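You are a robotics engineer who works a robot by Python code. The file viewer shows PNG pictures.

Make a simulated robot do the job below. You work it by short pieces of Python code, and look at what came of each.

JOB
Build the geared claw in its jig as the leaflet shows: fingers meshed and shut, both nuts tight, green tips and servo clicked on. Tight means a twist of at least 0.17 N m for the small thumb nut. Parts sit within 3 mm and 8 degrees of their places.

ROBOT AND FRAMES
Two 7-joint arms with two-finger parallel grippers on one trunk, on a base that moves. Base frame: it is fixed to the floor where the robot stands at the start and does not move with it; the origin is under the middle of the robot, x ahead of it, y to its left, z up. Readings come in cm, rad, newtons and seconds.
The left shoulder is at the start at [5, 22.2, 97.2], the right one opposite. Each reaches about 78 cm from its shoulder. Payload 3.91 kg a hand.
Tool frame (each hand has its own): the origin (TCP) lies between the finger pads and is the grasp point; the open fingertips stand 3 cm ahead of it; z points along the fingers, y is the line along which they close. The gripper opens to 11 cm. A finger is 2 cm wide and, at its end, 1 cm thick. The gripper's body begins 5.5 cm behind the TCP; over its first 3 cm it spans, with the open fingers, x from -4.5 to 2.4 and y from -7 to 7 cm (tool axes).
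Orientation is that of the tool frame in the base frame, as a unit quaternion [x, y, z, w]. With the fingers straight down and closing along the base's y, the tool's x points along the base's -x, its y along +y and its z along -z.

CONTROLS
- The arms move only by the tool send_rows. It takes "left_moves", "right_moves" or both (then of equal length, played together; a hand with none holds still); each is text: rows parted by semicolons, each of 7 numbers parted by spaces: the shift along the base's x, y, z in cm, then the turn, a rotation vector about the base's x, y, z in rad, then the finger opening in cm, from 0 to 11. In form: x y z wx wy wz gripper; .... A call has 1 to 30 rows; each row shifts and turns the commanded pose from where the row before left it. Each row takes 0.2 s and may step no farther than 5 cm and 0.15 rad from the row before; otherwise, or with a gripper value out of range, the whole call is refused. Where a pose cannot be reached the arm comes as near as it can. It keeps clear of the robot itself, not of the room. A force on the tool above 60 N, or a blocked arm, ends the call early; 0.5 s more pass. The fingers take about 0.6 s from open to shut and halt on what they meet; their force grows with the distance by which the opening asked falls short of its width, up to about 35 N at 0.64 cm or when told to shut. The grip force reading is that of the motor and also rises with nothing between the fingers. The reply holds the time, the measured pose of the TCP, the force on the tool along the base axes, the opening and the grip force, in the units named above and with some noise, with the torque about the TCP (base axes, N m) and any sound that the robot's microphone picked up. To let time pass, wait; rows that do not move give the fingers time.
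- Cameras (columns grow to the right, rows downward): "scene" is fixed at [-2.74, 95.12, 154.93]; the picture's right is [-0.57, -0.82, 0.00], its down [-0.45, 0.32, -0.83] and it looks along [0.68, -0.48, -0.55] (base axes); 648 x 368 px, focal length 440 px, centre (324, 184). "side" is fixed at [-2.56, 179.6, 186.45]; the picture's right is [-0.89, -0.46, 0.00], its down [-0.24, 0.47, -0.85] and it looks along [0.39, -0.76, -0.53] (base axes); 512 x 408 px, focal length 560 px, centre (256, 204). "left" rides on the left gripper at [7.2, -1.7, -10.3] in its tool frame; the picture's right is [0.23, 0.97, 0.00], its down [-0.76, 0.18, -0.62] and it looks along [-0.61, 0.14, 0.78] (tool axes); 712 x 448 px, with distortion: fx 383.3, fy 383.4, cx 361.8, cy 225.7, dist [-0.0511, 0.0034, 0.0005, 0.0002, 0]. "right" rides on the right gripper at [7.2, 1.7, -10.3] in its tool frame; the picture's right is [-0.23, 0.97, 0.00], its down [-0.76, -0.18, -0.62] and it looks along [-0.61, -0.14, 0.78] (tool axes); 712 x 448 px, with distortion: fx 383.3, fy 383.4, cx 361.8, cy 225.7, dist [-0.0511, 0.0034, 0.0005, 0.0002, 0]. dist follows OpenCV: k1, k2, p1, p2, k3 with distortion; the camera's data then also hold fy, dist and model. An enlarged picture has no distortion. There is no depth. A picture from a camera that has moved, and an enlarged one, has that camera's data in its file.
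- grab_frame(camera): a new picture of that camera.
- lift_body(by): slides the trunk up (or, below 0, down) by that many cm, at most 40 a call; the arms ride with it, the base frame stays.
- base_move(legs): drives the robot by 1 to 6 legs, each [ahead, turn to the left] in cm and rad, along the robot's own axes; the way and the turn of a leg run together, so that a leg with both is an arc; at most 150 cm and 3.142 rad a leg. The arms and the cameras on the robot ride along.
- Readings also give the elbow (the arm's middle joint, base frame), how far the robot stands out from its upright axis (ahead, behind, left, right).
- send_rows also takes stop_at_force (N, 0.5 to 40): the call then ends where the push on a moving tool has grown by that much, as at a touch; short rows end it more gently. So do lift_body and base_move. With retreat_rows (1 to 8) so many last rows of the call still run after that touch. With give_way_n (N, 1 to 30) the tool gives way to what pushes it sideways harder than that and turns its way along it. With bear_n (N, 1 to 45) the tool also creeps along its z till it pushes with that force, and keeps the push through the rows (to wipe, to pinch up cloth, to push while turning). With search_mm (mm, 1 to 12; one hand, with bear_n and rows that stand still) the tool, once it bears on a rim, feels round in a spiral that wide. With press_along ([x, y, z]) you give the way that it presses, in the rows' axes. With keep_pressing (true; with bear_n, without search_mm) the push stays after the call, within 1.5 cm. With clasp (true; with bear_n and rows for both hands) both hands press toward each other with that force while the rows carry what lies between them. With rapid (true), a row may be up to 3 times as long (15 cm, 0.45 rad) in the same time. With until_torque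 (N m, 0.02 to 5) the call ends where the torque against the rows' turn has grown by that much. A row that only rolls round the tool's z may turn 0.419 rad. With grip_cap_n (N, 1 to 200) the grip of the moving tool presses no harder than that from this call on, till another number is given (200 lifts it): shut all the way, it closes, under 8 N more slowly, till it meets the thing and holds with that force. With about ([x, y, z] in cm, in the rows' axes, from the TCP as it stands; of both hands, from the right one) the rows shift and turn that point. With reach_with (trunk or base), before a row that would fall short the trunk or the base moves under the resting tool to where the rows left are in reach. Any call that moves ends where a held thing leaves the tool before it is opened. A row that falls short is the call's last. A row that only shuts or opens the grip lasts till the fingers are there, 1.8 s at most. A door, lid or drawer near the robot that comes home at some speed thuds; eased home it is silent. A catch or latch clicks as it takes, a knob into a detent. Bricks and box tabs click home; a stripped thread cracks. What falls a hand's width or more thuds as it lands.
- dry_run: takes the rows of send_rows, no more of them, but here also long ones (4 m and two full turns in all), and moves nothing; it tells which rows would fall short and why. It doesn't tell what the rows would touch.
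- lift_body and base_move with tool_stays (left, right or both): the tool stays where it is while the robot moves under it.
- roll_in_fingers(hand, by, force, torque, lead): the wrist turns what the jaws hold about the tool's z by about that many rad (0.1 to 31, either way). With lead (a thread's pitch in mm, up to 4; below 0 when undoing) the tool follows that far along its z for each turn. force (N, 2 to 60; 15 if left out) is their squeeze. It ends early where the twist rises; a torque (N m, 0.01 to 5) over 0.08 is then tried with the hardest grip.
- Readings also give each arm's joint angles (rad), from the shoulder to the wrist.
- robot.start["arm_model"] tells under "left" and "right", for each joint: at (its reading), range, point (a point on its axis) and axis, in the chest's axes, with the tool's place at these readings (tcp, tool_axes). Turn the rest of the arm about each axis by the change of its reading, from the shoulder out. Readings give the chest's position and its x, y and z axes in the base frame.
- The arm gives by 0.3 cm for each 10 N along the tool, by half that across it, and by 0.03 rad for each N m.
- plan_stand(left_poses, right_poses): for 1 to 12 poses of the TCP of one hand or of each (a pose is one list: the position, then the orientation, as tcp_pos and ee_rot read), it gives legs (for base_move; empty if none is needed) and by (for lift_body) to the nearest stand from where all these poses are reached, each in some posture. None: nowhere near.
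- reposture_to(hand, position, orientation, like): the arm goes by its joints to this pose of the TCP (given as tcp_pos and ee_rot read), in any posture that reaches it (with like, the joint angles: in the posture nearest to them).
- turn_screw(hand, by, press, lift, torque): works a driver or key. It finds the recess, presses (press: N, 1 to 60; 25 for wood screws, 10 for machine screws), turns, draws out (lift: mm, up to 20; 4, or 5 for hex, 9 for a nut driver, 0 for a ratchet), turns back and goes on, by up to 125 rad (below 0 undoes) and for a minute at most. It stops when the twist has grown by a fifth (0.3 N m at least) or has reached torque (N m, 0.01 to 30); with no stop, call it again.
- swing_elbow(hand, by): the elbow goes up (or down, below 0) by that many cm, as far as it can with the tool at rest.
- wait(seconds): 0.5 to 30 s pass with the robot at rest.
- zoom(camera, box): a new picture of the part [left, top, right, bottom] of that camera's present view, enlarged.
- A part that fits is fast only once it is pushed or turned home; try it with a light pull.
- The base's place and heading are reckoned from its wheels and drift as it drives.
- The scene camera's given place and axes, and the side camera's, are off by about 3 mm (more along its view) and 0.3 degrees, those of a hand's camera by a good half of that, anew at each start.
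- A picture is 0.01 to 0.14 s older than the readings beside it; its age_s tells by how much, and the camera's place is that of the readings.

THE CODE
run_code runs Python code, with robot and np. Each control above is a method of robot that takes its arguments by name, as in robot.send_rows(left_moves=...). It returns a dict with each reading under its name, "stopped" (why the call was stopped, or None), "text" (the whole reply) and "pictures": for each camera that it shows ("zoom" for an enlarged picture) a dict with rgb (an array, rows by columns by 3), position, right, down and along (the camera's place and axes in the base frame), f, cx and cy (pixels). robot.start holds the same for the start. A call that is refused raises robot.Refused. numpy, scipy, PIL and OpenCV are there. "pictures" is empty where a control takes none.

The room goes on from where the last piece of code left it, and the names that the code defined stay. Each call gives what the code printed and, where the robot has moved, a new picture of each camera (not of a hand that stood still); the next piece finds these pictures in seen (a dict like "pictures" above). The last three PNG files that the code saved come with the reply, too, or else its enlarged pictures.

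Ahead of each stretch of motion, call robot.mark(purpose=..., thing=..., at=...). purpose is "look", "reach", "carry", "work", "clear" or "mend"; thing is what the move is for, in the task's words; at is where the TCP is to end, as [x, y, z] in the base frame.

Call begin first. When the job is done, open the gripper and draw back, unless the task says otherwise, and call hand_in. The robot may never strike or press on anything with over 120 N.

Request:
begin()

```text
The code runs in /workdir/runs/start0.
time_s: 0.0
left_tcp_pos: [41.22, 26.62, 101.59]
left_ee_rot: [0.0, 1.0, 0.0, 0.0]
left_force: [0.3, 0.0, -0.2]
left_torque: [-0.01, -0.01, 0.01]
left_grip_width: 11.0
left_finger_force: 0.0
left_joint angles: [2.114, 0.892, -1.527, 1.611, 1.958, -2.011, 0.815]
left_elbow: [22.41, 44.23, 107.72]
right_tcp_pos: [39.5, -8.38, 109.93]
right_ee_rot: [0.0, 1.0, 0.0, 0.0]
right_force: [-0.3, -0.4, -0.3]
right_torque: [0.02, 0.03, 0.0]
right_grip_width: 11.0
right_finger_force: 0.1
right_joint angles: [2.265, 0.354, -1.492, 1.312, -0.974, 2.011, -2.019]
right_elbow: [27.06, -30.58, 115.68]
trunk travel left (down, up): [-21.4, 26.8]
robot x, y, heading: [0.01, -0.17, 0.004]
stands out: [46.1, 29.3, 50.5, 37.1]
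chest position: [-0.13, -0.0, 97.16]
chest axes: [[1.0, 0.0, 0.0], [0.0, 1.0, 0.0], [0.0, 0.0, 1.0]]
at 0 s; pictures: scene, right, left, side
```

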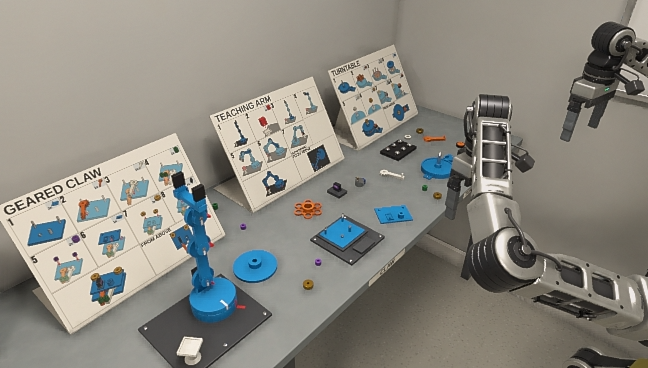

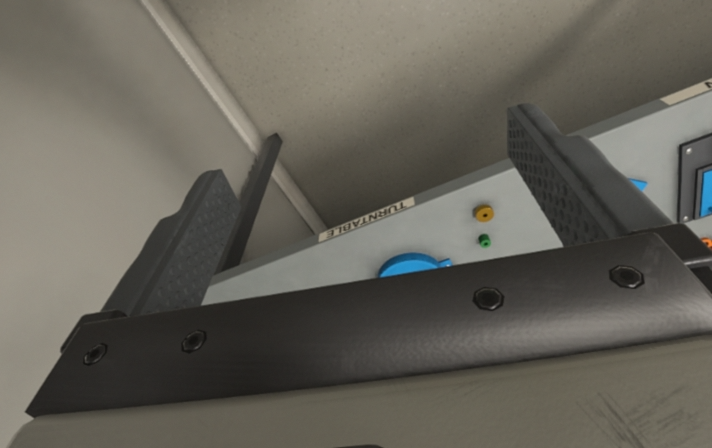

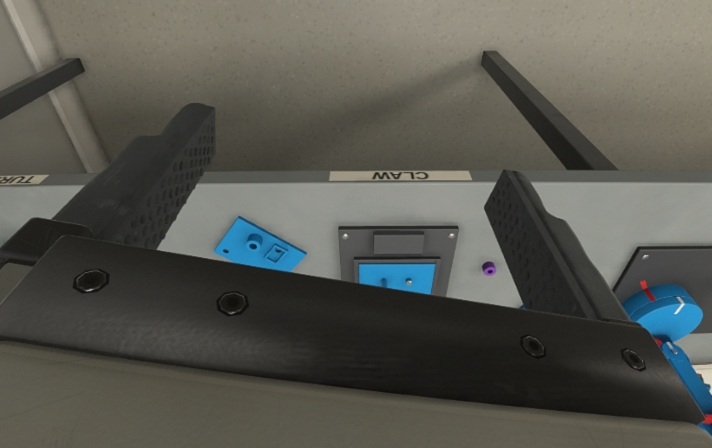

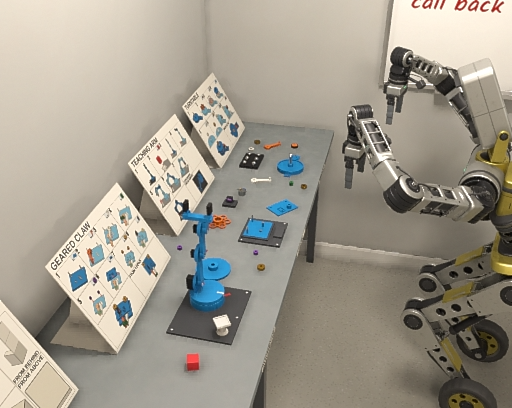

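```python
from PIL import Image
import os
print(os.getcwd())
def save(p,name):
    Image.fromarray(p['rgb']).save(name)
def zoom(cam,box,name=None):
    r=robot.zoom(camera=cam,box=box)
    p=r['pictures']['zoom']
    if name: save(p,name)
    return p
p=zoom('scene',[0,125,230,340],'z1.png')
print(p['rgb'].shape,{k:v for k,v in p.items() if k!='rgb'})
print(robot.start.keys())
print(robot.start['arm_model'])
```

```text
/workdir/runs/start0
(368, 648, 3) {'position': array([ -2.74,  95.12, 154.93]), 'right': array([-0.5722, -0.8201,  0.    ]), 'down': array([-0.4547,  0.3173, -0.8322]), 'along': array([ 0.6824, -0.4762, -0.5545]), 'f': 753.4, 'cx': 554.6, 'cy': 101.0, 'age_s': 0.083}
dict_keys(['stopped', 'text', 'time_s', 'left_tcp_pos', 'left_ee_rot', 'left_force', 'left_torque', 'left_grip_width', 'left_finger_force', 'left_joint angles', 'left_elbow', 'right_tcp_pos', 'right_ee_rot', 'right_force', 'right_torque', 'right_grip_width', 'right_finger_force', 'right_joint angles', 'right_elbow', 'trunk travel left (down, up)', 'robot x, y, heading', 'stands out', 'chest position', 'chest axes', 'pictures', 'arm_model'])
{'left': {'at': [2.11324, 0.89117, -1.52664, 1.61129, 1.95826, -2.0101, 0.81594], 'range': [[-1.15192, 2.96706], [-0.40143, 2.56563], [-2.56563, 2.56563], [0.03491, 2.51327], [-2.86234, 2.86234], [-2.00713, 2.00713], [-3.00197, 3.00197]], 'point': [[5.0, 15.78, 0.0], [5.0, 22.22, 0.0], [9.81, 29.17, 2.9], [22.31, 44.11, 10.53], [29.15, 39.55, 15.14], [41.3, 26.64, 23.47], [41.3, 26.64, 17.97]], 'axis': [[0.0, -1.0, 0.0], [-0.5162, 0.0, 0.8565], [-0.5384, -0.7778, -0.3244], [0.545, -0.0277, -0.838], [-0.6205, 0.6589, -0.4253], [-0.728, -0.6855, 0.0001], [0.0, 0.0001, 1.0]], 'slides': [False, False, False, False, False, False, False], 'tcp': [41.3, 26.64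, 4.47], 'tool_axes': [[-1.0, -0.0004, 0.0], [-0.0004, 1.0, -0.0001], [0.0, -0.0001, -1.0]]}, 'right': {'at': [2.26474, 0.3536, -1.49208, 1.31214, -0.97477, 2.00992, -2.01952], 'range': [[-1.15192, 2.96706], [-0.40143, 2.56563], [-2.56563, 2.56563], [0.03491, 2.51327], [-2.86234, 2.86234], [-2.00713, 2.00713], [-3.00197, 3.00197]], 'point': [[5.0, -15.78, 0.0], [5.0, -22.22, 0.0], [11.44, -25.32, 5.36], [26.89, -30.66, 18.42], [31.79, -24.29, 23.35], [39.48, -8.32, 31.68], [39.48, -8.32, 26.18]], 'axis': [[0.0, -1.0, 0.0], [0.6395, 0.0, -0.7688], [0.7212, -0.3462, 0.6], [-0.6585, -0.0738, 0.749], [0.3924, 0.8156, 0.4253], [-0.9011, 0.4336, 0.0], [0.0, 0.0001, -1.0]], 'slides': [False, False, False, False, False, False, False], 'tcp': [39.48, -8.31, 12.68], 'tool_axes': [[-1.0, -0.0004, 0.0], [-0.0004, 1.0, 0.0001], [0.0, 0.0001, -1.0]]}}
at 0 s; pictures: z1.png
```

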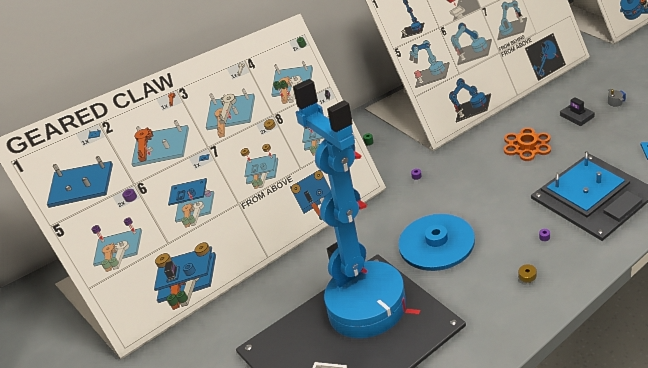

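```python
p=zoom('scene',[5,185,113,246],'z1.png')
p=zoom('scene',[95,150,203,211],'z2.png')
p=zoom('scene',[30,220,138,281],'z3.png')
```

```text
at 0 s; pictures: z1.png, z2.png, z3.png
```

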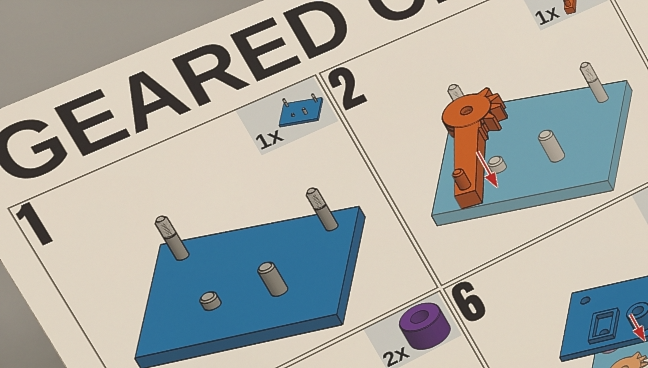

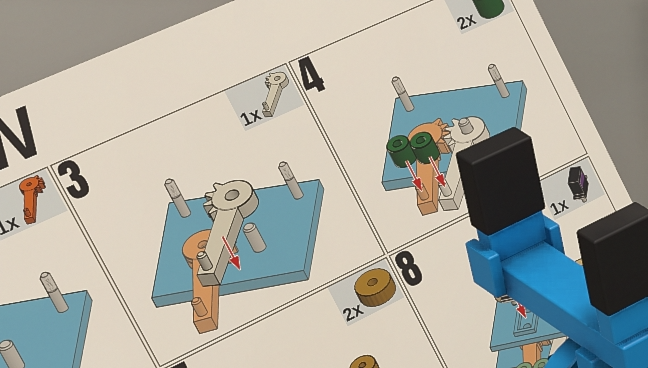

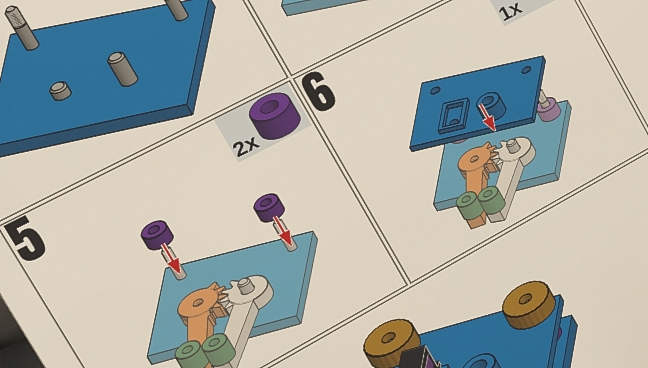

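```python
p=zoom('scene',[120,195,228,256],'z1.png')
p=zoom('scene',[55,255,163,316],'z2.png')
p=zoom('side',[85,200,175,290],'z3.png')
```

```text
at 0 s; pictures: z1.png, z2.png, z3.png
```

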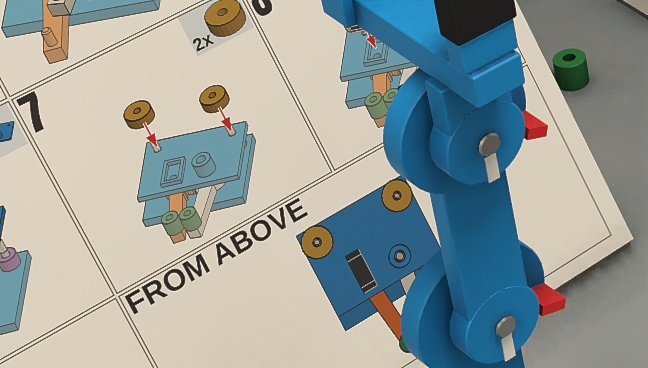

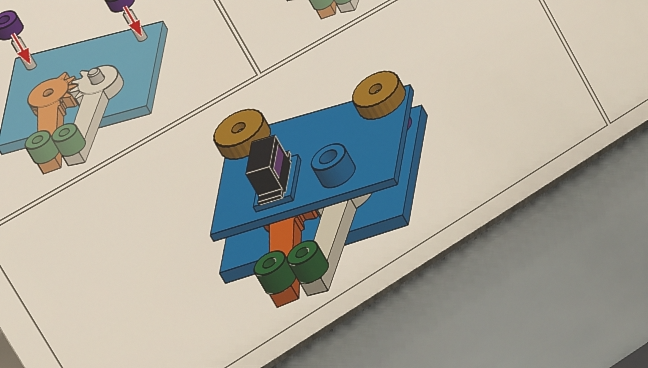

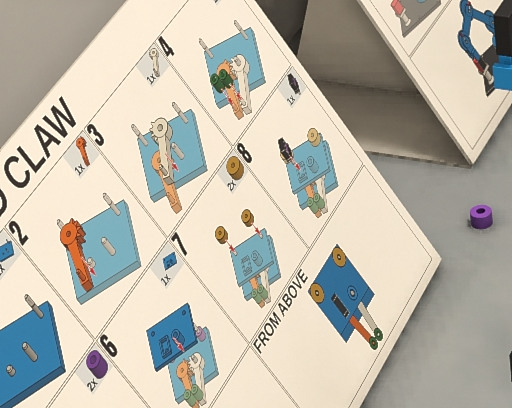

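```python
p=zoom('side',[128,238,168,282],'z1.png')
print(p['f'])
p=zoom('scene',[290,190,420,270],'z2.png')
p=zoom('scene',[370,120,480,205],'z3.png')
```

```text
5197.2
at 0 s; pictures: z1.png, z2.png, z3.png
```

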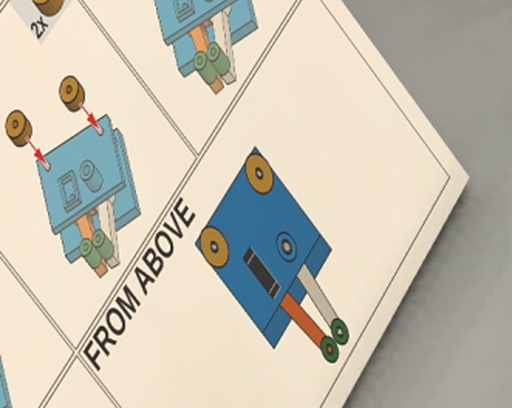

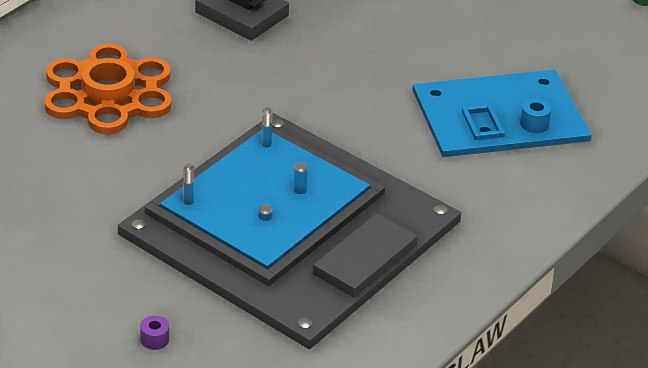

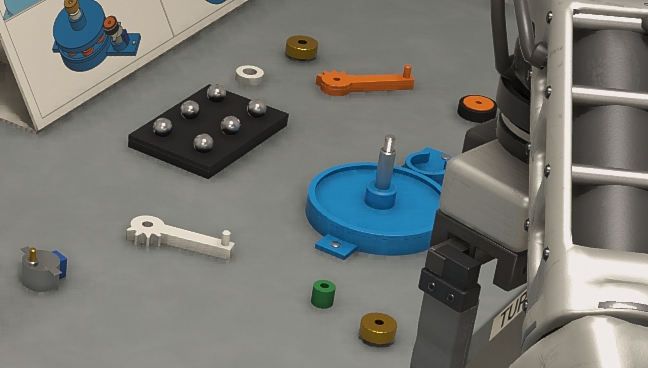

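```python
p=zoom('side',[235,130,320,198],'z1.png')
p=zoom('side',[210,185,300,255],'z2.png')
p=zoom('side',[160,215,280,300],'z3.png')
```

```text
at 0 s; pictures: z1.png, z2.png, z3.png
```

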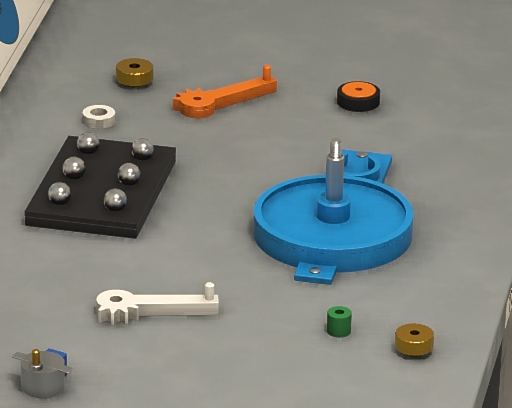

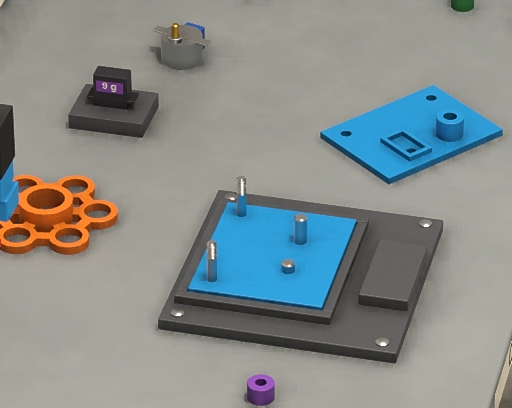

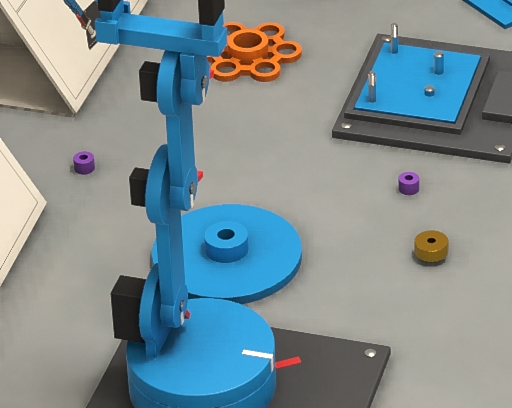

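```python
p=zoom('scene',[315,168,380,205],'z1.png')
p=zoom('scene',[320,45,425,150],'z2.png')
p=zoom('scene',[200,190,340,300],'z3.png')
```

```text
at 0 s; pictures: z1.png, z2.png, z3.png
```

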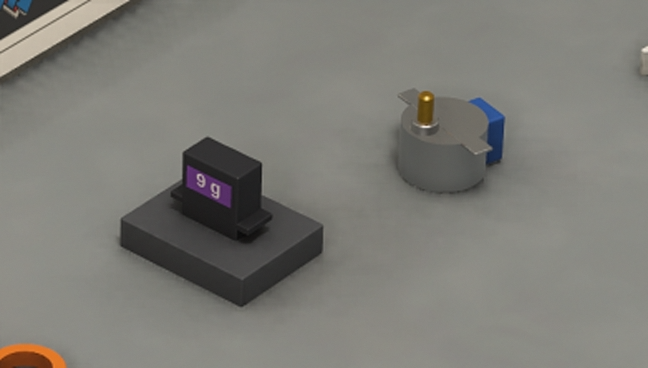

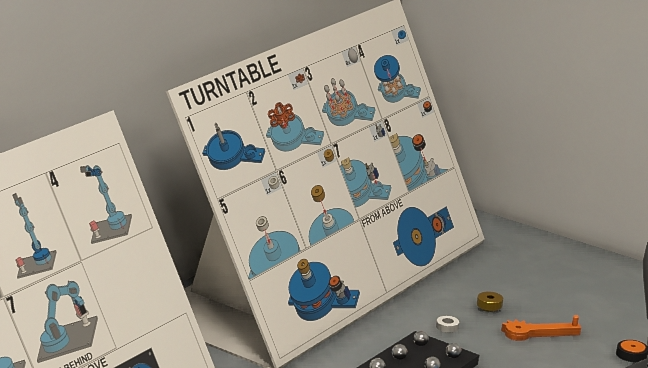

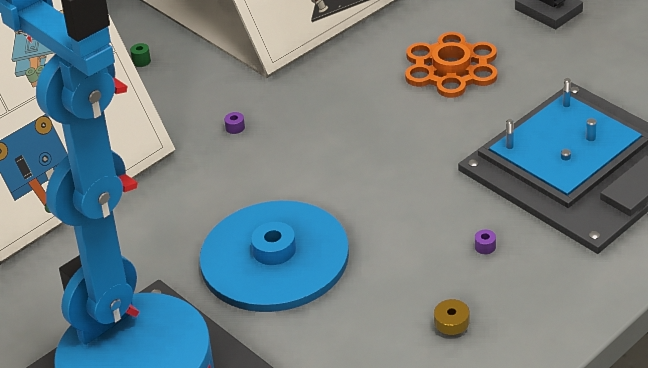

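```python
import cv2
from scipy.spatial.transform import Rotation as Rot
from scipy.optimize import least_squares
np.set_printoptions(precision=3,suppress=True,linewidth=160)
P0=robot.start['pictures']
for c in P0: print(c,{k:v for k,v in P0[c].items() if k!='rgb'})
def ray(p,u,v):
    fx=p['f']; fy=p.get('fy',fx)
    if 'dist' in p and p['dist'] is not None:
        K=np.array([[fx,0,p['cx']],[0,fy,p['cy']],[0,0,1.]])
        x,y=cv2.undistortPoints(np.array([[[u,v]]],float),K,np.array(p['dist'],float))[0,0]
    else:
        x=(u-p['cx'])/fx; y=(v-p['cy'])/fy
    d=np.array(p['along'])+x*np.array(p['right'])+y*np.array(p['down'])
    return np.array(p['position'],float),d/np.linalg.norm(d)
def onz(p,u,v,z):
    o,d=ray(p,u,v); return o+d*(z-o[2])/d[2]
def proj(p,X):
    X=np.atleast_2d(np.array(X,float))-np.array(p['position'])
    z=X@np.array(p['along']); x=X@np.array(p['right'])/z; y=X@np.array(p['down'])/z
    if 'dist' in p and p['dist'] is not None:
        k1,k2,p1,p2,k3=p['dist']; r2=x*x+y*y; s=1+k1*r2+k2*r2*r2+k3*r2**3
        x,y=x*s+2*p1*x*y+p2*(r2+2*x*x), y*s+p1*(r2+2*y*y)+2*p2*x*y
    out=np.stack([p['cx']+p['f']*x,p['cy']+p.get('fy',p['f'])*y],1)
    return out[0] if len(out)==1 else out
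def tri(obs):
    A=np.zeros((3,3));b=np.zeros(3);rs=[]
    for p,u,v in obs:
        o,d=ray(p,u,v);M=np.eye(3)-np.outer(d,d);A+=M;b+=M@o;rs.append((o,M))
    X=np.linalg.solve(A,b)
    return X,[round(float(np.linalg.norm(M@(X-o))),3) for o,M in rs]
S,D=P0['scene'],P0['side']
for n,a,b in [('spacer1',(318,261.5),(255.5,252)),('spacer2',(243,226),(179.5,247)),('nutL',(308,283),(261,266)),('nutM',(437,194),(304,186)),('nutR',(420,130),(257.5,141.5)),('green1',(424.5,187),(291.3,182.5)),('servo',(337,185),(230,198)),('white',(384,172),(254.4,179.7)),('orange',(427.5,138.5),(267.7,146.5)),('cover',(393,213),(282,208)),('jig',(343,231),(258,229))]:
    print(n,*tri([(S,*a),(D,*b)]))
```

```text
scene {'position': array([ -2.74,  95.12, 154.93]), 'right': array([-0.572, -0.82 ,  0.   ]), 'down': array([-0.455,  0.317, -0.832]), 'along': array([ 0.682, -0.476, -0.554]), 'f': 440.2, 'cx': 324.0, 'cy': 184.0, 'age_s': 0.083}
right {'position': array([ 32.15,  -6.73, 120.44]), 'right': array([ 0.227,  0.974, -0.   ]), 'down': array([ 0.761, -0.177,  0.624]), 'along': array([ 0.608, -0.142, -0.781]), 'f': 383.3, 'cx': 361.8, 'cy': 225.7, 'fy': 383.4, 'dist': array([-0.051,  0.003,  0.001,  0.   ,  0.   ]), 'model': 'radial', 'age_s': 0.108}
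left {'position': array([ 33.86,  25.07, 111.85]), 'right': array([-0.227,  0.974,  0.001]), 'down': array([0.761, 0.177, 0.624]), 'along': array([ 0.607,  0.143, -0.781]), 'f': 383.3, 'cx': 361.8, 'cy': 225.7, 'fy': 383.4, 'dist': array([-0.051,  0.003,  0.001,  0.   ,  0.   ]), 'model': 'radial', 'age_s': 0.09}
side {'position': array([ -2.56, 179.6 , 186.45]), 'right': array([-0.888, -0.46 ,  0.   ]), 'down': array([-0.242,  0.467, -0.851]), 'along': array([ 0.391, -0.755, -0.526]), 'f': 560.5, 'cx': 256.0, 'cy': 204.0, 'age_s': 0.1}
spacer1 [64.661 49.947 77.717] [0.155, 0.155]
spacer2 [87.915 59.177 77.902] [0.143, 0.143]
nutL [59.438 56.336 78.367] [0.114, 0.114]
nutM [67.104  4.769 78.741] [0.05, 0.05]
nutR [101.368 -22.665  78.389] [0.22, 0.22]
green1 [72.492  4.528 78.501] [0.289, 0.289]
servo [86.664 27.891 80.222] [0.126, 0.126]
white [86.469  8.856 78.332] [0.261, 0.261]
orange [ 95.078 -20.27   78.252] [0.314, 0.314]
cover [68.997 20.679 77.179] [0.056, 0.056]
jig [69.923 38.128 78.129] [0.043, 0.043]
at 0 s; pictures: none, as the robot has not moved
```

```python
CUR=dict(P0)
def zat(cam,X,fac=6,base=None):
    p=base or CUR[cam]; u,v=proj(p,X); H,W=p['rgb'].shape[:2]
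    w,h=W/fac,H/fac
    l=min(max(u-w/2,0),W-w); t=min(max(v-h/2,0),H-h)
    return zoom(cam,[float(l),float(t),float(l+w),float(t+h)])
def crop(p,X,half,scale=4,uv=None):
    u,v=proj(p,X) if uv is None else uv
    hx,hy=(half,half) if np.isscalar(half) else half
    l,t=int(round(u-hx)),int(round(v-hy))
    im=Image.fromarray(p['rgb']).crop((l,t,l+2*hx,t+2*hy)).resize((int(2*hx*scale),int(2*hy*scale)),Image.BICUBIC)
    q=dict(p); q['rgb']=np.array(im); q['f']=p['f']*scale
    if 'fy' in p: q['fy']=p['fy']*scale
    q['cx']=(p['cx']-l)*scale; q['cy']=(p['cy']-t)*scale
    return q
def tile(ps,name,ncol=None):
    ims=[p['rgb'] if isinstance(p,dict) else p for p in ps]
    ncol=ncol or len(ims); h=max(i.shape[0] for i in ims); w=max(i.shape[1] for i in ims)
    nr=(len(ims)+ncol-1)//ncol
    out=np.zeros((nr*h,ncol*w,3),np.uint8)
    for k,i in enumerate(ims): out[(k//ncol)*h:(k//ncol)*h+i.shape[0],(k%ncol)*w:(k%ncol)*w+i.shape[1]]=i
    Image.fromarray(out).save(name)
nuts={'L':[59.44,56.34,78.2],'M':[67.1,4.77,78.4],'R':[101.37,-22.67,78.2]}
Z={}
ts=[]
for cam in ['scene','side']:
    for n,X in nuts.items():
        Z[cam,n]=zat(cam,X); d=np.linalg.norm(np.array(X)-P0[cam]['position'])
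        ts.append(crop(Z[cam,n],X,40,4))
tile(ts,'z1.png',3)
Z['right','M']=zat('right',nuts['M']); save(Z['right','M'],'z2.png')
print({k:v for k,v in Z['right','M'].items() if k!='rgb'})
```

```text
{'position': array([ 32.15,  -6.73, 120.44]), 'right': array([ 0.227,  0.974, -0.   ]), 'down': array([ 0.761, -0.177,  0.624]), 'along': array([ 0.608, -0.142, -0.781]), 'f': 2248.4, 'cx': -467.9, 'cy': 297.0, 'age_s': 0.108}
at 0 s; pictures: z1.png, z2.png
```

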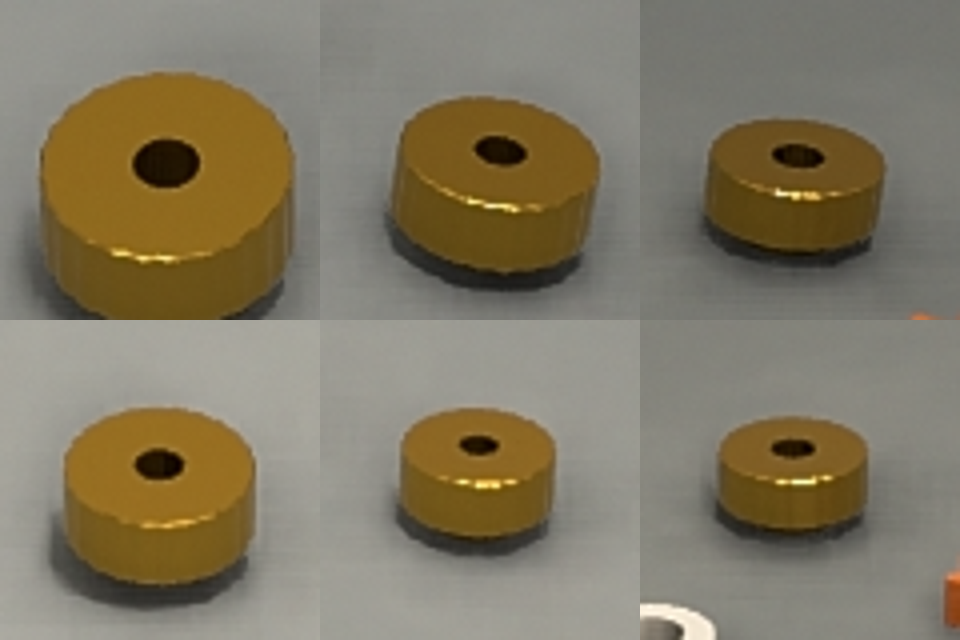

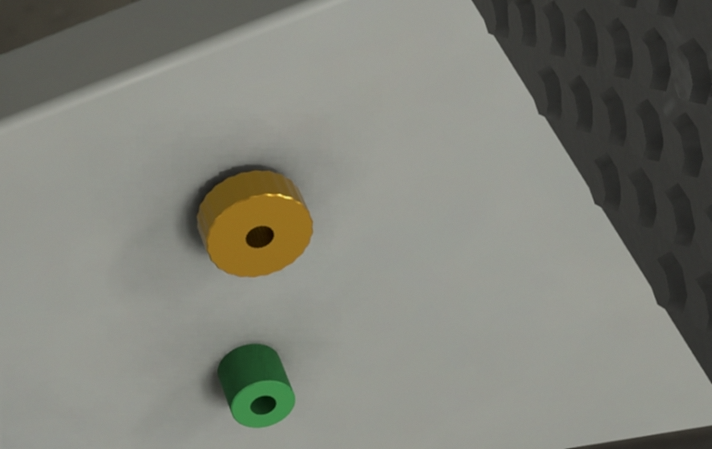

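```python
J=[69.5,38.3,78.5]
for cam in ['scene','side','left']:
    Z[cam,'jig']=zat(cam,J if cam!='left' else [66,38.3,78.5],6 if cam!='left' else 5)
tile([crop(Z['scene','jig'],J,(230,160),2.5)],'z1.png')
tile([crop(Z['side','jig'],J,(160,110),3.5)],'z2.png')
tile([crop(Z['left','jig'],None,(356,224),1.7,uv=(356,224))],'z3.png')
C={}
C['scene','jig']=crop(Z['scene','jig'],J,(230,160),2.5)
C['side','jig']=crop(Z['side','jig'],J,(160,110),3.5)
C['left','jig']=crop(Z['left','jig'],None,(356,224),1.7,uv=(356,224))
```

```text
at 0 s; pictures: z1.png, z2.png, z3.png
```

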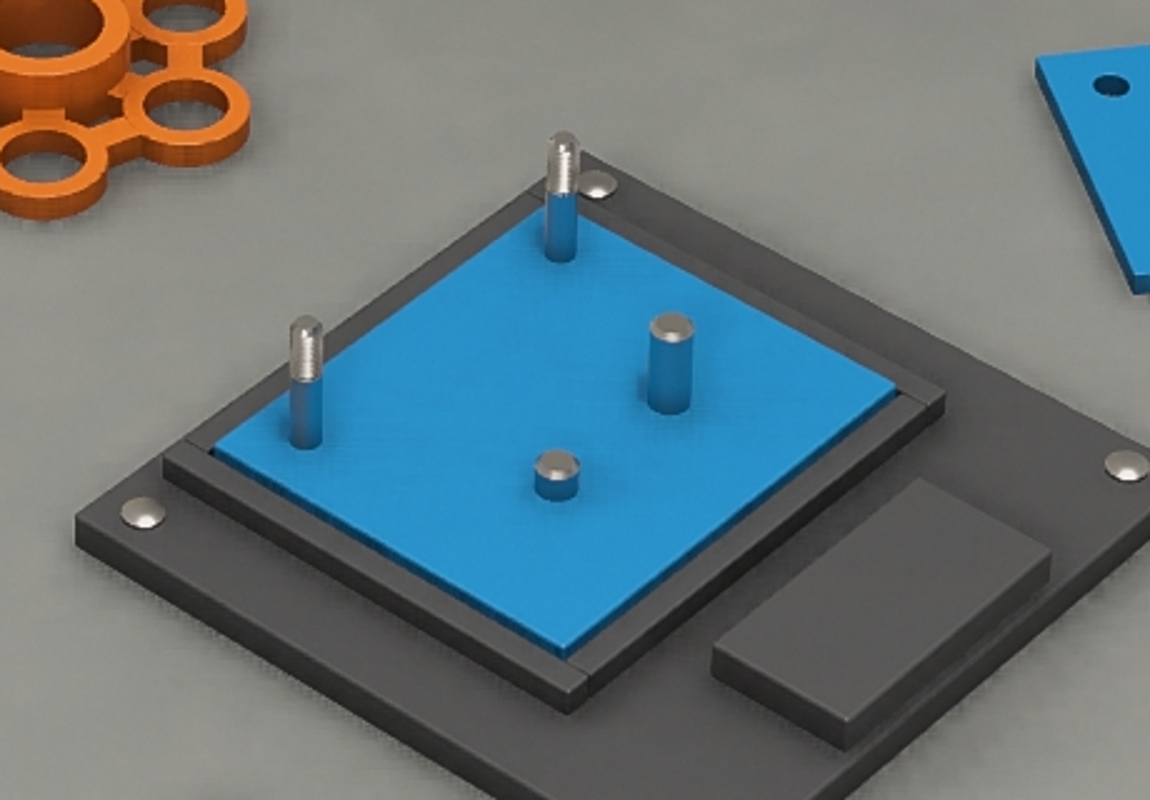

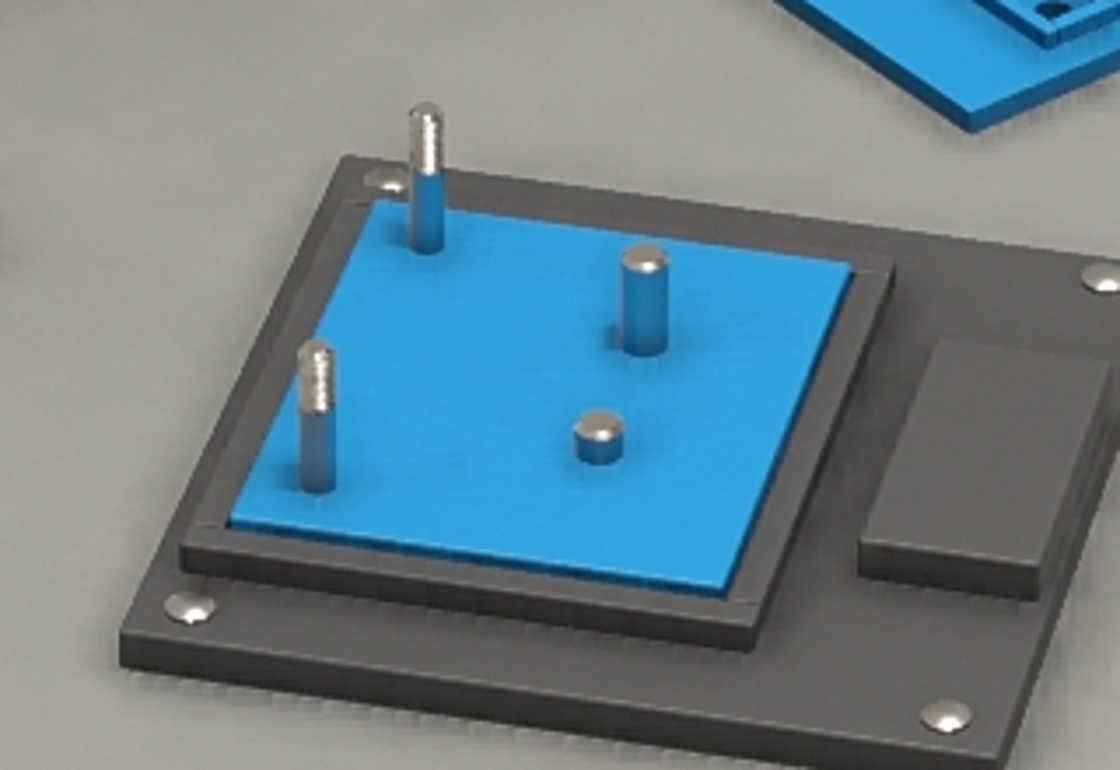

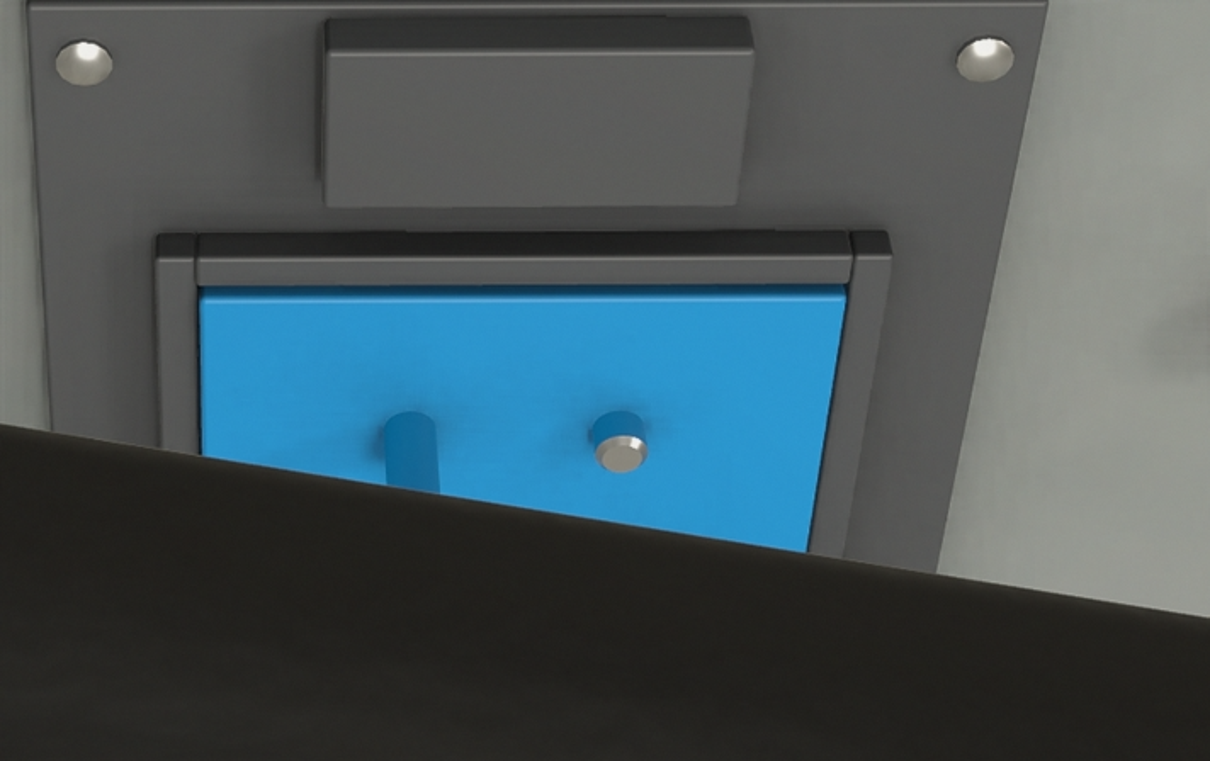

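```python
OBS=[]  # (name, camkey, picture, u, v)
def add(cam,p,**kw):
    for n,(u,v) in kw.items(): OBS.append((n,cam,{k:x for k,x in p.items() if k!='rgb'},u,v))
add('scene',C['scene','jig'],bpFL=(565,647),bpFR=(896,384),bpBL=(215,443),shortTop=(557,461),longTop=(671.5,323),rivFR=(1127,465),rivBL=(143,512),rivBR=(597,184),blkFL=(846,721),blkFR=(1051,553),blkBL=(712,647),blkBR=(919,477),studLtop=(306,322),studRtop=(563.5,137),studLbase=(305.5,437),studRbase=(560.5,251),longBase=(669,398),shortBase=(556.5,485))
add('side',C['side','jig'],bpFL=(723,587),bpFR=(852,264),bpBL=(230,518),bpBR=(374,200),shortTop=(599,420),longTop=(645,254),rivFR=(1104,278),rivFL=(946,715),rivBL=(190,606),blkFL=(1039,566),blkBL=(860,541),blkBR=(936,339),studLtop=(316,345),studRtop=(426.5,107),studLbase=(318,481),studRbase=(428,243),longBase=(644.5,342),shortBase=(599,449))
add('left',C['left','jig'],bpFL=(846,297),bpFR=(200,301),shortTop=(621.5,457),rivFR=(84,63),rivFL=(985,60),blkFL=(753,50),blkFR=(326,52),blkBL=(737,204),blkBR=(326,207))
def tri_all(names=None):
    from collections import OrderedDict
    d=OrderedDict()
    for n,c,p,u,v in OBS: d.setdefault(n,[]).append((p,u,v))
    for n,o in d.items():
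        if len(o)>1 and (names is None or n in names): print(n,*tri(o))
tri_all()
X=[69,20.7,77.3]
for cam in ['scene','side','left']: Z[cam,'cov']=zat(cam,X,6 if cam!='left' else 5.5)
C['scene','cov']=crop(Z['scene','cov'],X,(140,90),4); save(C['scene','cov'],'z1.png')
C['side','cov']=crop(Z['side','cov'],X,(110,70),5); save(C['side','cov'],'z2.png')
C['left','cov']=crop(Z['left','cov'],X,(300,200),2); save(C['left','cov'],'z3.png')
```

```text
bpFL [64.775 41.734 77.78 ] [0.254, 0.335, 0.408]
bpFR [67.02  32.464 77.77 ] [0.28, 0.359, 0.406]
bpBL [72.379 44.191 78.48 ] [0.115, 0.115]
shortTop [68.25  39.296 78.379] [0.27, 0.375, 0.437]
longTop [68.639 36.859 80.344] [0.138, 0.138]
rivFR [63.489 29.957 77.089] [0.252, 0.364, 0.426]
rivBL [72.182 45.886 77.865] [0.135, 0.135]
blkFL [60.562 38.86  77.756] [0.278, 0.335, 0.397]
blkFR [62.112 33.131 77.289] [0.235, 0.235]
blkBL [63.384 39.579 77.749] [0.263, 0.363, 0.403]
blkBR [64.786 33.805 77.769] [0.249, 0.359, 0.418]
studLtop [71.515 42.818 81.231] [0.145, 0.145]
studRtop [73.153 35.902 81.281] [0.155, 0.155]
studLbase [71.486 42.845 78.625] [0.144, 0.144]
studRbase [73.132 35.91  78.624] [0.143, 0.143]
longBase [68.639 36.846 78.607] [0.14, 0.14]
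shortBase [67.896 39.937 78.603] [0.147, 0.147]
rivFL [60.38  42.23  77.157] [0.332, 0.332]
at 0 s; pictures: z1.png, z2.png, z3.png
```

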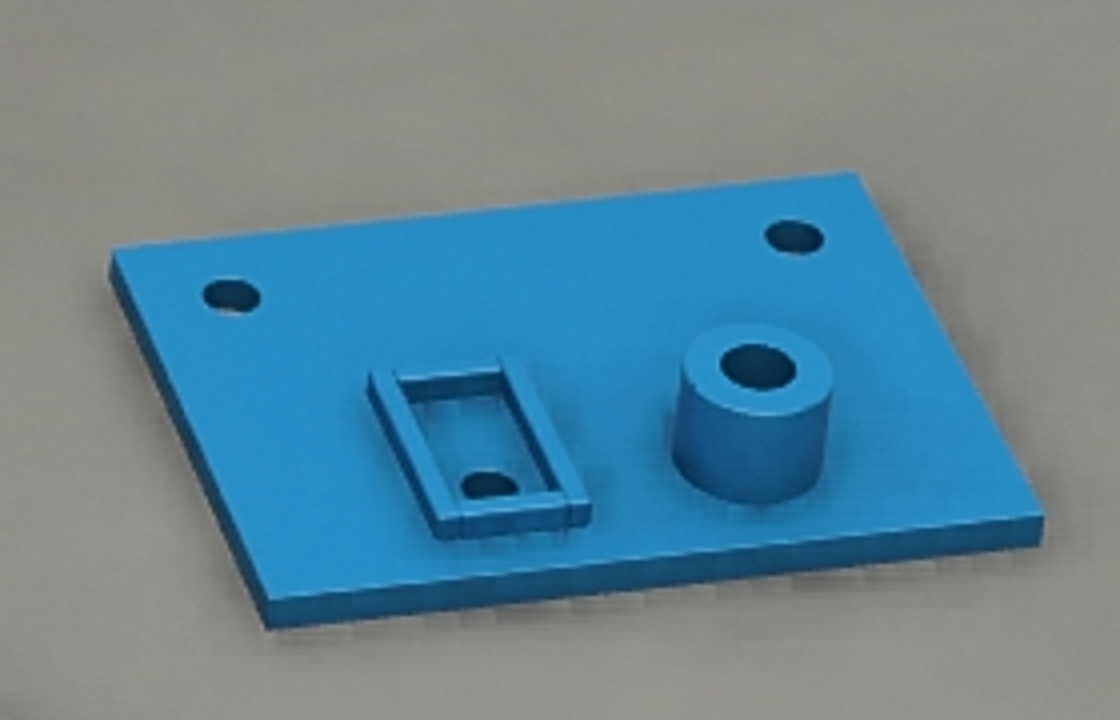

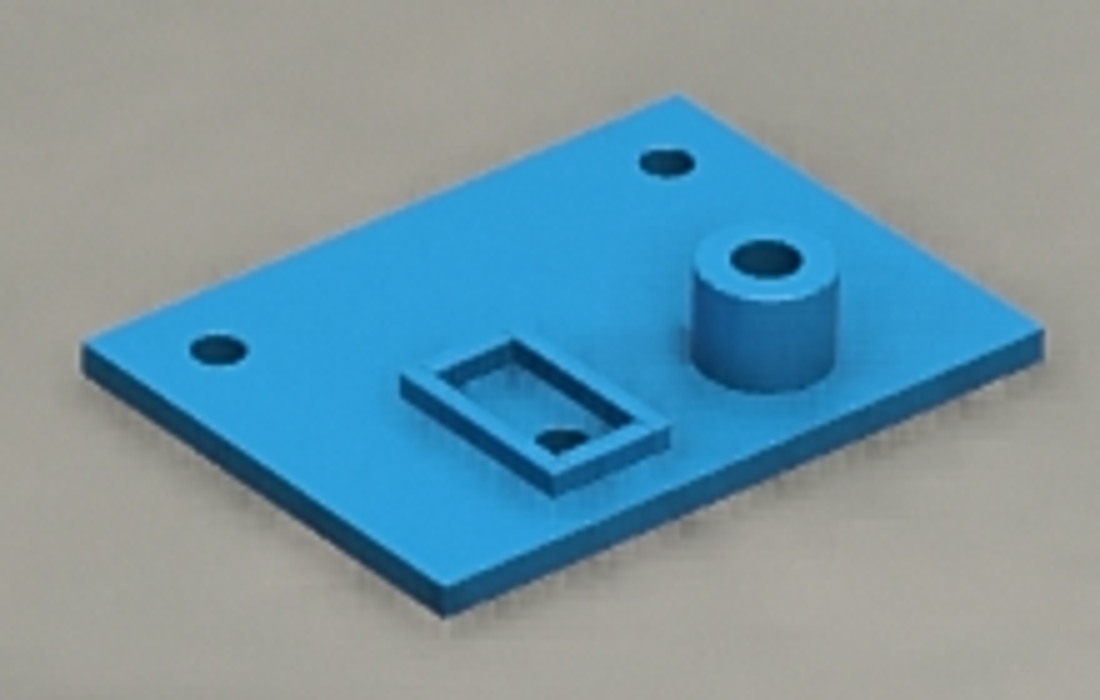

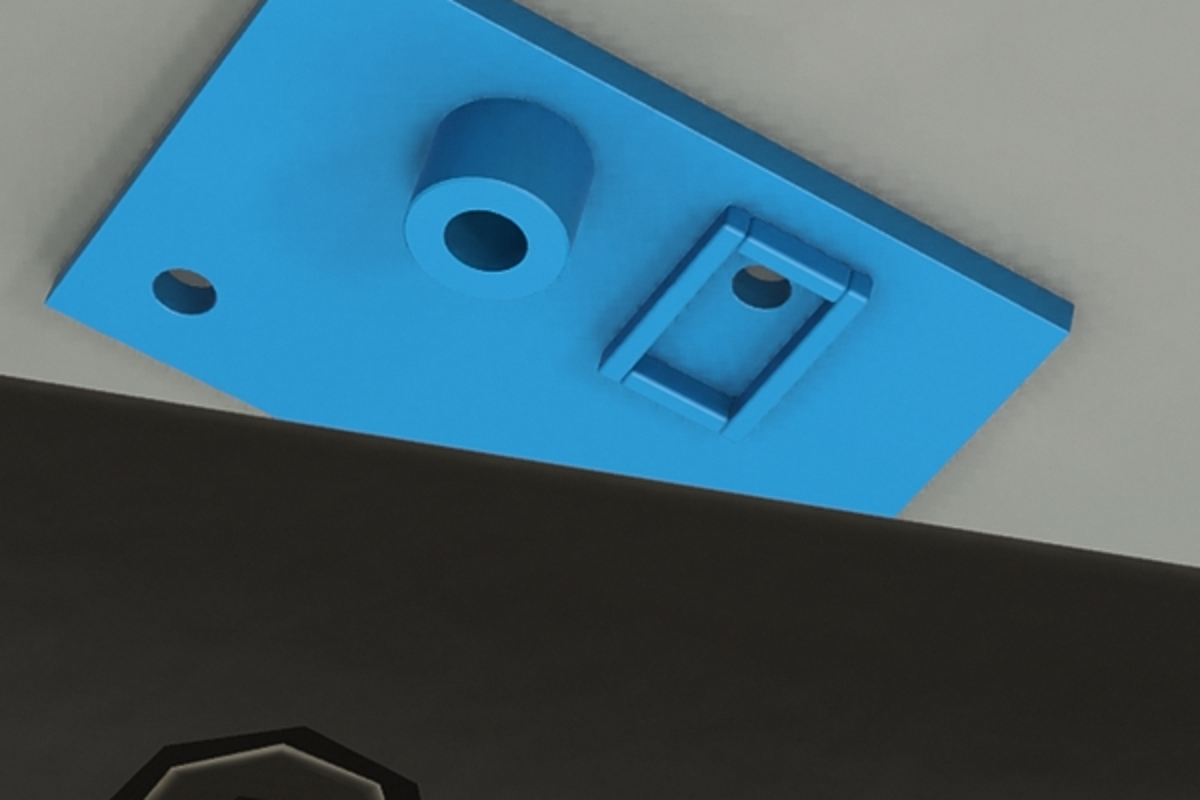

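```python
add('scene',C['scene','cov'],cvBL=(114,249),cvBR=(856,173),cvFR=(1045,513),cvFL=(268,600),cvHL=(232,296),cvHR=(795,237),cvBoss=(758,367),cvSH=(490,487))
add('side',C['side','cov'],cvBL=(82,343),cvBR=(677,93),cvFR=(1046,327),cvFL=(445,587),cvHL=(219,350),cvHR=(667,163),cvBoss=(766,259),cvSH=(561,442))
add('left',C['left','cov'],cvBR=(46,303),cvFL=(1069,333),cvHR=(185,292),cvBoss=(486,241),cvSH=(762,287))
for n,X in [('wh',[84,10.5,78]),('or',[93,-22,78])]:
    for cam in ['scene','side']: Z[cam,n]=zat(cam,X,6)
C['scene','wh']=crop(Z['scene','wh'],[84,7.5,78.3],(80,45),7)
C['side','wh']=crop(Z['side','wh'],[84,7.5,78.3],(80,45),7)
C['scene','or']=crop(Z['scene','or'],[94,-23,78.3],(80,45),7)
C['side','or']=crop(Z['side','or'],[94,-23,78.3],(80,45),7)
tile([C['scene','wh'],C['side','wh']],'z1.png',1)
tile([C['scene','or'],C['side','or']],'z2.png',1)
```

```text
at 0 s; pictures: z1.png, z2.png
```

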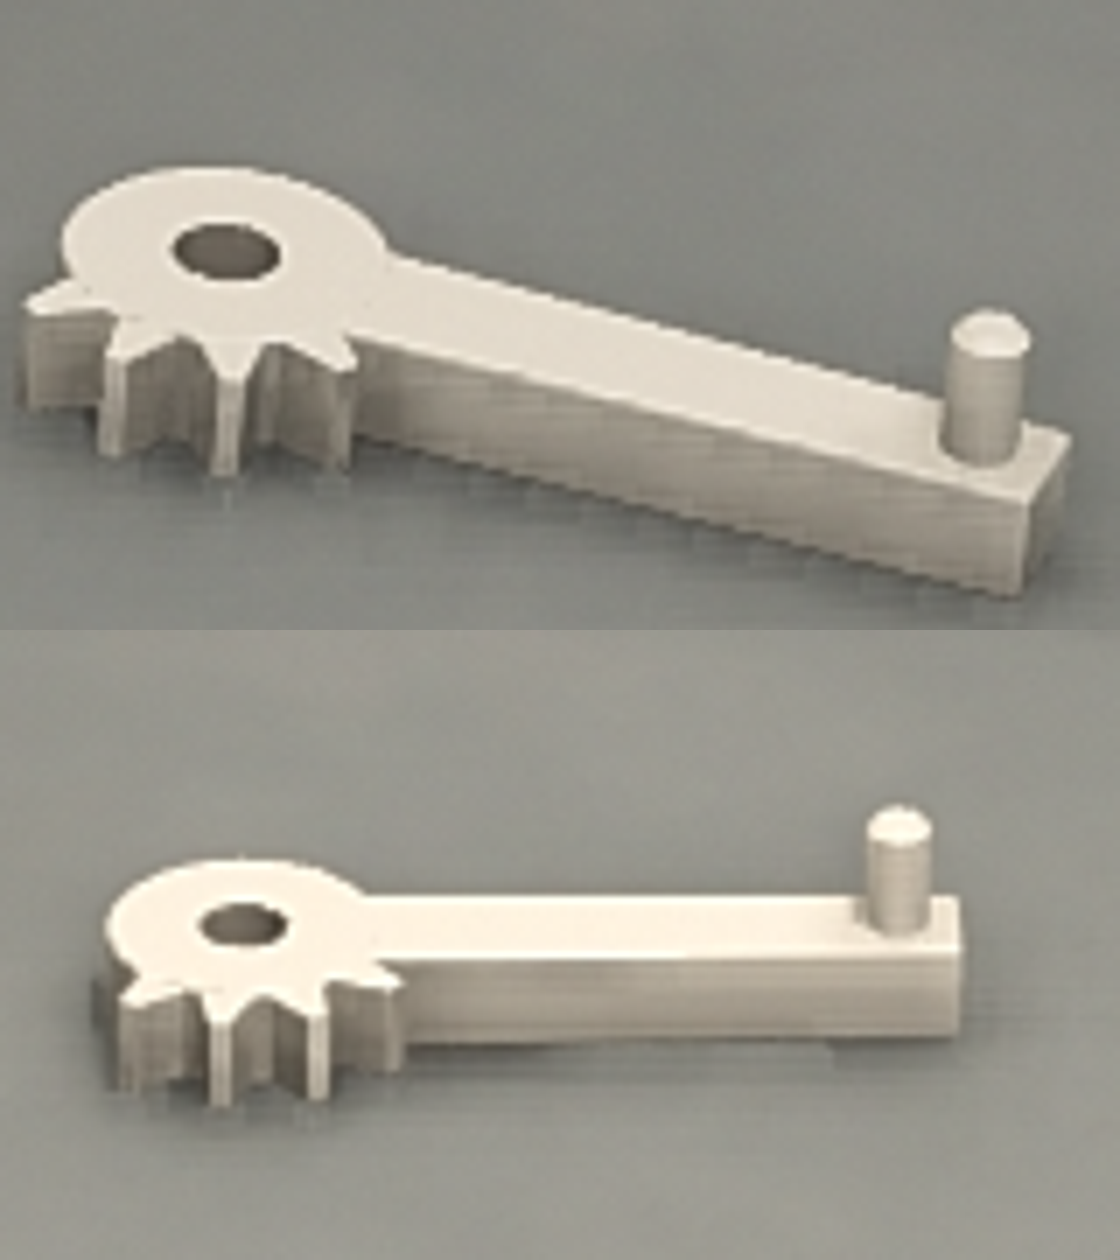

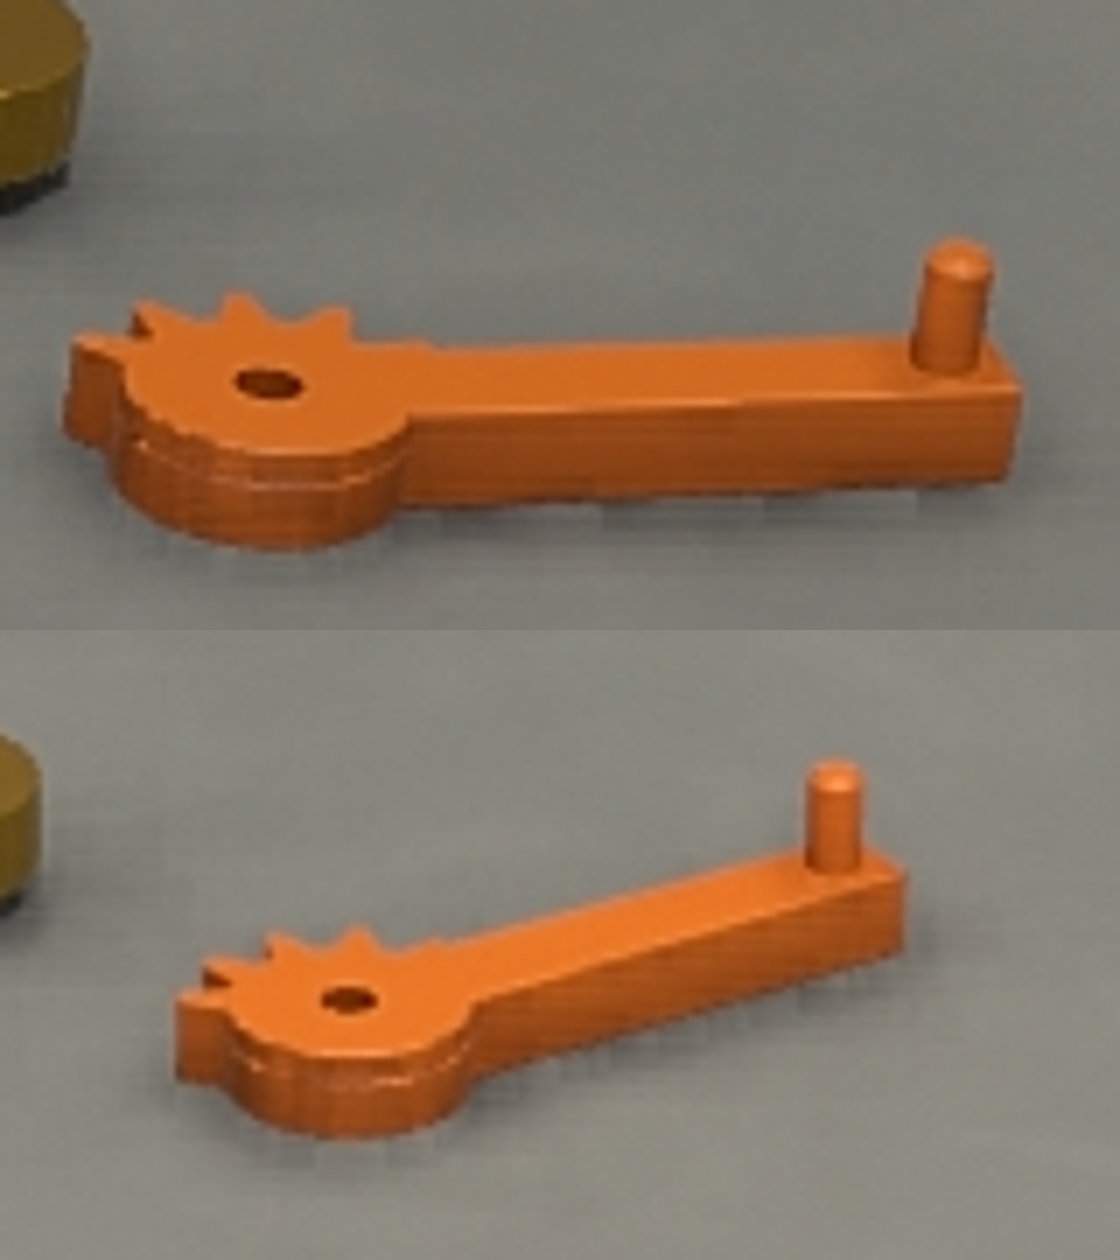

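```python
add('scene',C['scene','wh'],whHole=(227,252),whPeg=(991,325),whC1=(1026,501),whC2=(1071,436),whT2=(117,356),whT3=(231,377),whC1b=(1019,598))
add('side',C['side','wh'],whHole=(244,924-630),whPeg=(899,818-630),whC1=(962,955-630),whC2=(960,897-630),whT2=(221,1018-630),whT3=(318,1011-630),whC1b=(959,1037-630))
add('scene',C['scene','or'],orHole=(268,383),orPeg=(960,251),orC1=(1022,388),orC1b=(1011,483))
add('side',C['side','or'],orHole=(349,1000-630),orPeg=(836,770-630),orC1=(908,872-630),orC1b=(905,947-630))
# nuts
ts=[]
for cam in ['scene','side']:
    for n,X in nuts.items(): C[cam,n]=crop(Z[cam,n],X,40,4)
add('scene',C['scene','L'],nutL=(166.5,163)); add('scene',C['scene','M'],nutM=(501-320,150.5)); add('scene',C['scene','R'],nutR=(798-640,155.5))
add('side',C['side','L'],nutL=(160,464.5-320)); add('side',C['side','M'],nutM=(479-320,445.5-320)); add('side',C['side','R'],nutR=(793-640,448-320))
add('right',Z['right','M'],nutM=(260,236.5),g1=(263.3,405))
g2=onz(S,215,204.5,78.3); print(g2)
items={'g1':[72.5,4.5,78.3],'g2':g2,'sp1':[64.66,49.95,77.7],'sp2':[87.9,59.2,77.9]}
ts=[]
for cam in ['scene','side']:
    for n,X in items.items():
        Z[cam,n]=zat(cam,X); C[cam,n]=crop(Z[cam,n],X,40,4); ts.append(C[cam,n])
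tile(ts,'z1.png',4)
X=[86.66,27.9,79.2]
for cam in ['scene','side']:
    Z[cam,'sv']=zat(cam,X); C[cam,'sv']=crop(Z[cam,'sv'],X,(70,60),5)
tile([C['scene','sv'],C['side','sv']],'z2.png')
Z['left','sp1']=zat('left',[65,49.5,77.3]); C['left','sp1']=crop(Z['left','sp1'],[65,49.5,77.3],100,3)
Z['right','jig']=zat('right',[67,31,77.3]); C['right','jig']=crop(Z['right','jig'],None,(356,224),1.3,uv=(356,224))
tile([C['left','sp1'],C['right','jig']],'z3.png',1)
```

```text
[100.971  61.749  78.3  ]
at 0 s; pictures: z1.png, z2.png, z3.png
```

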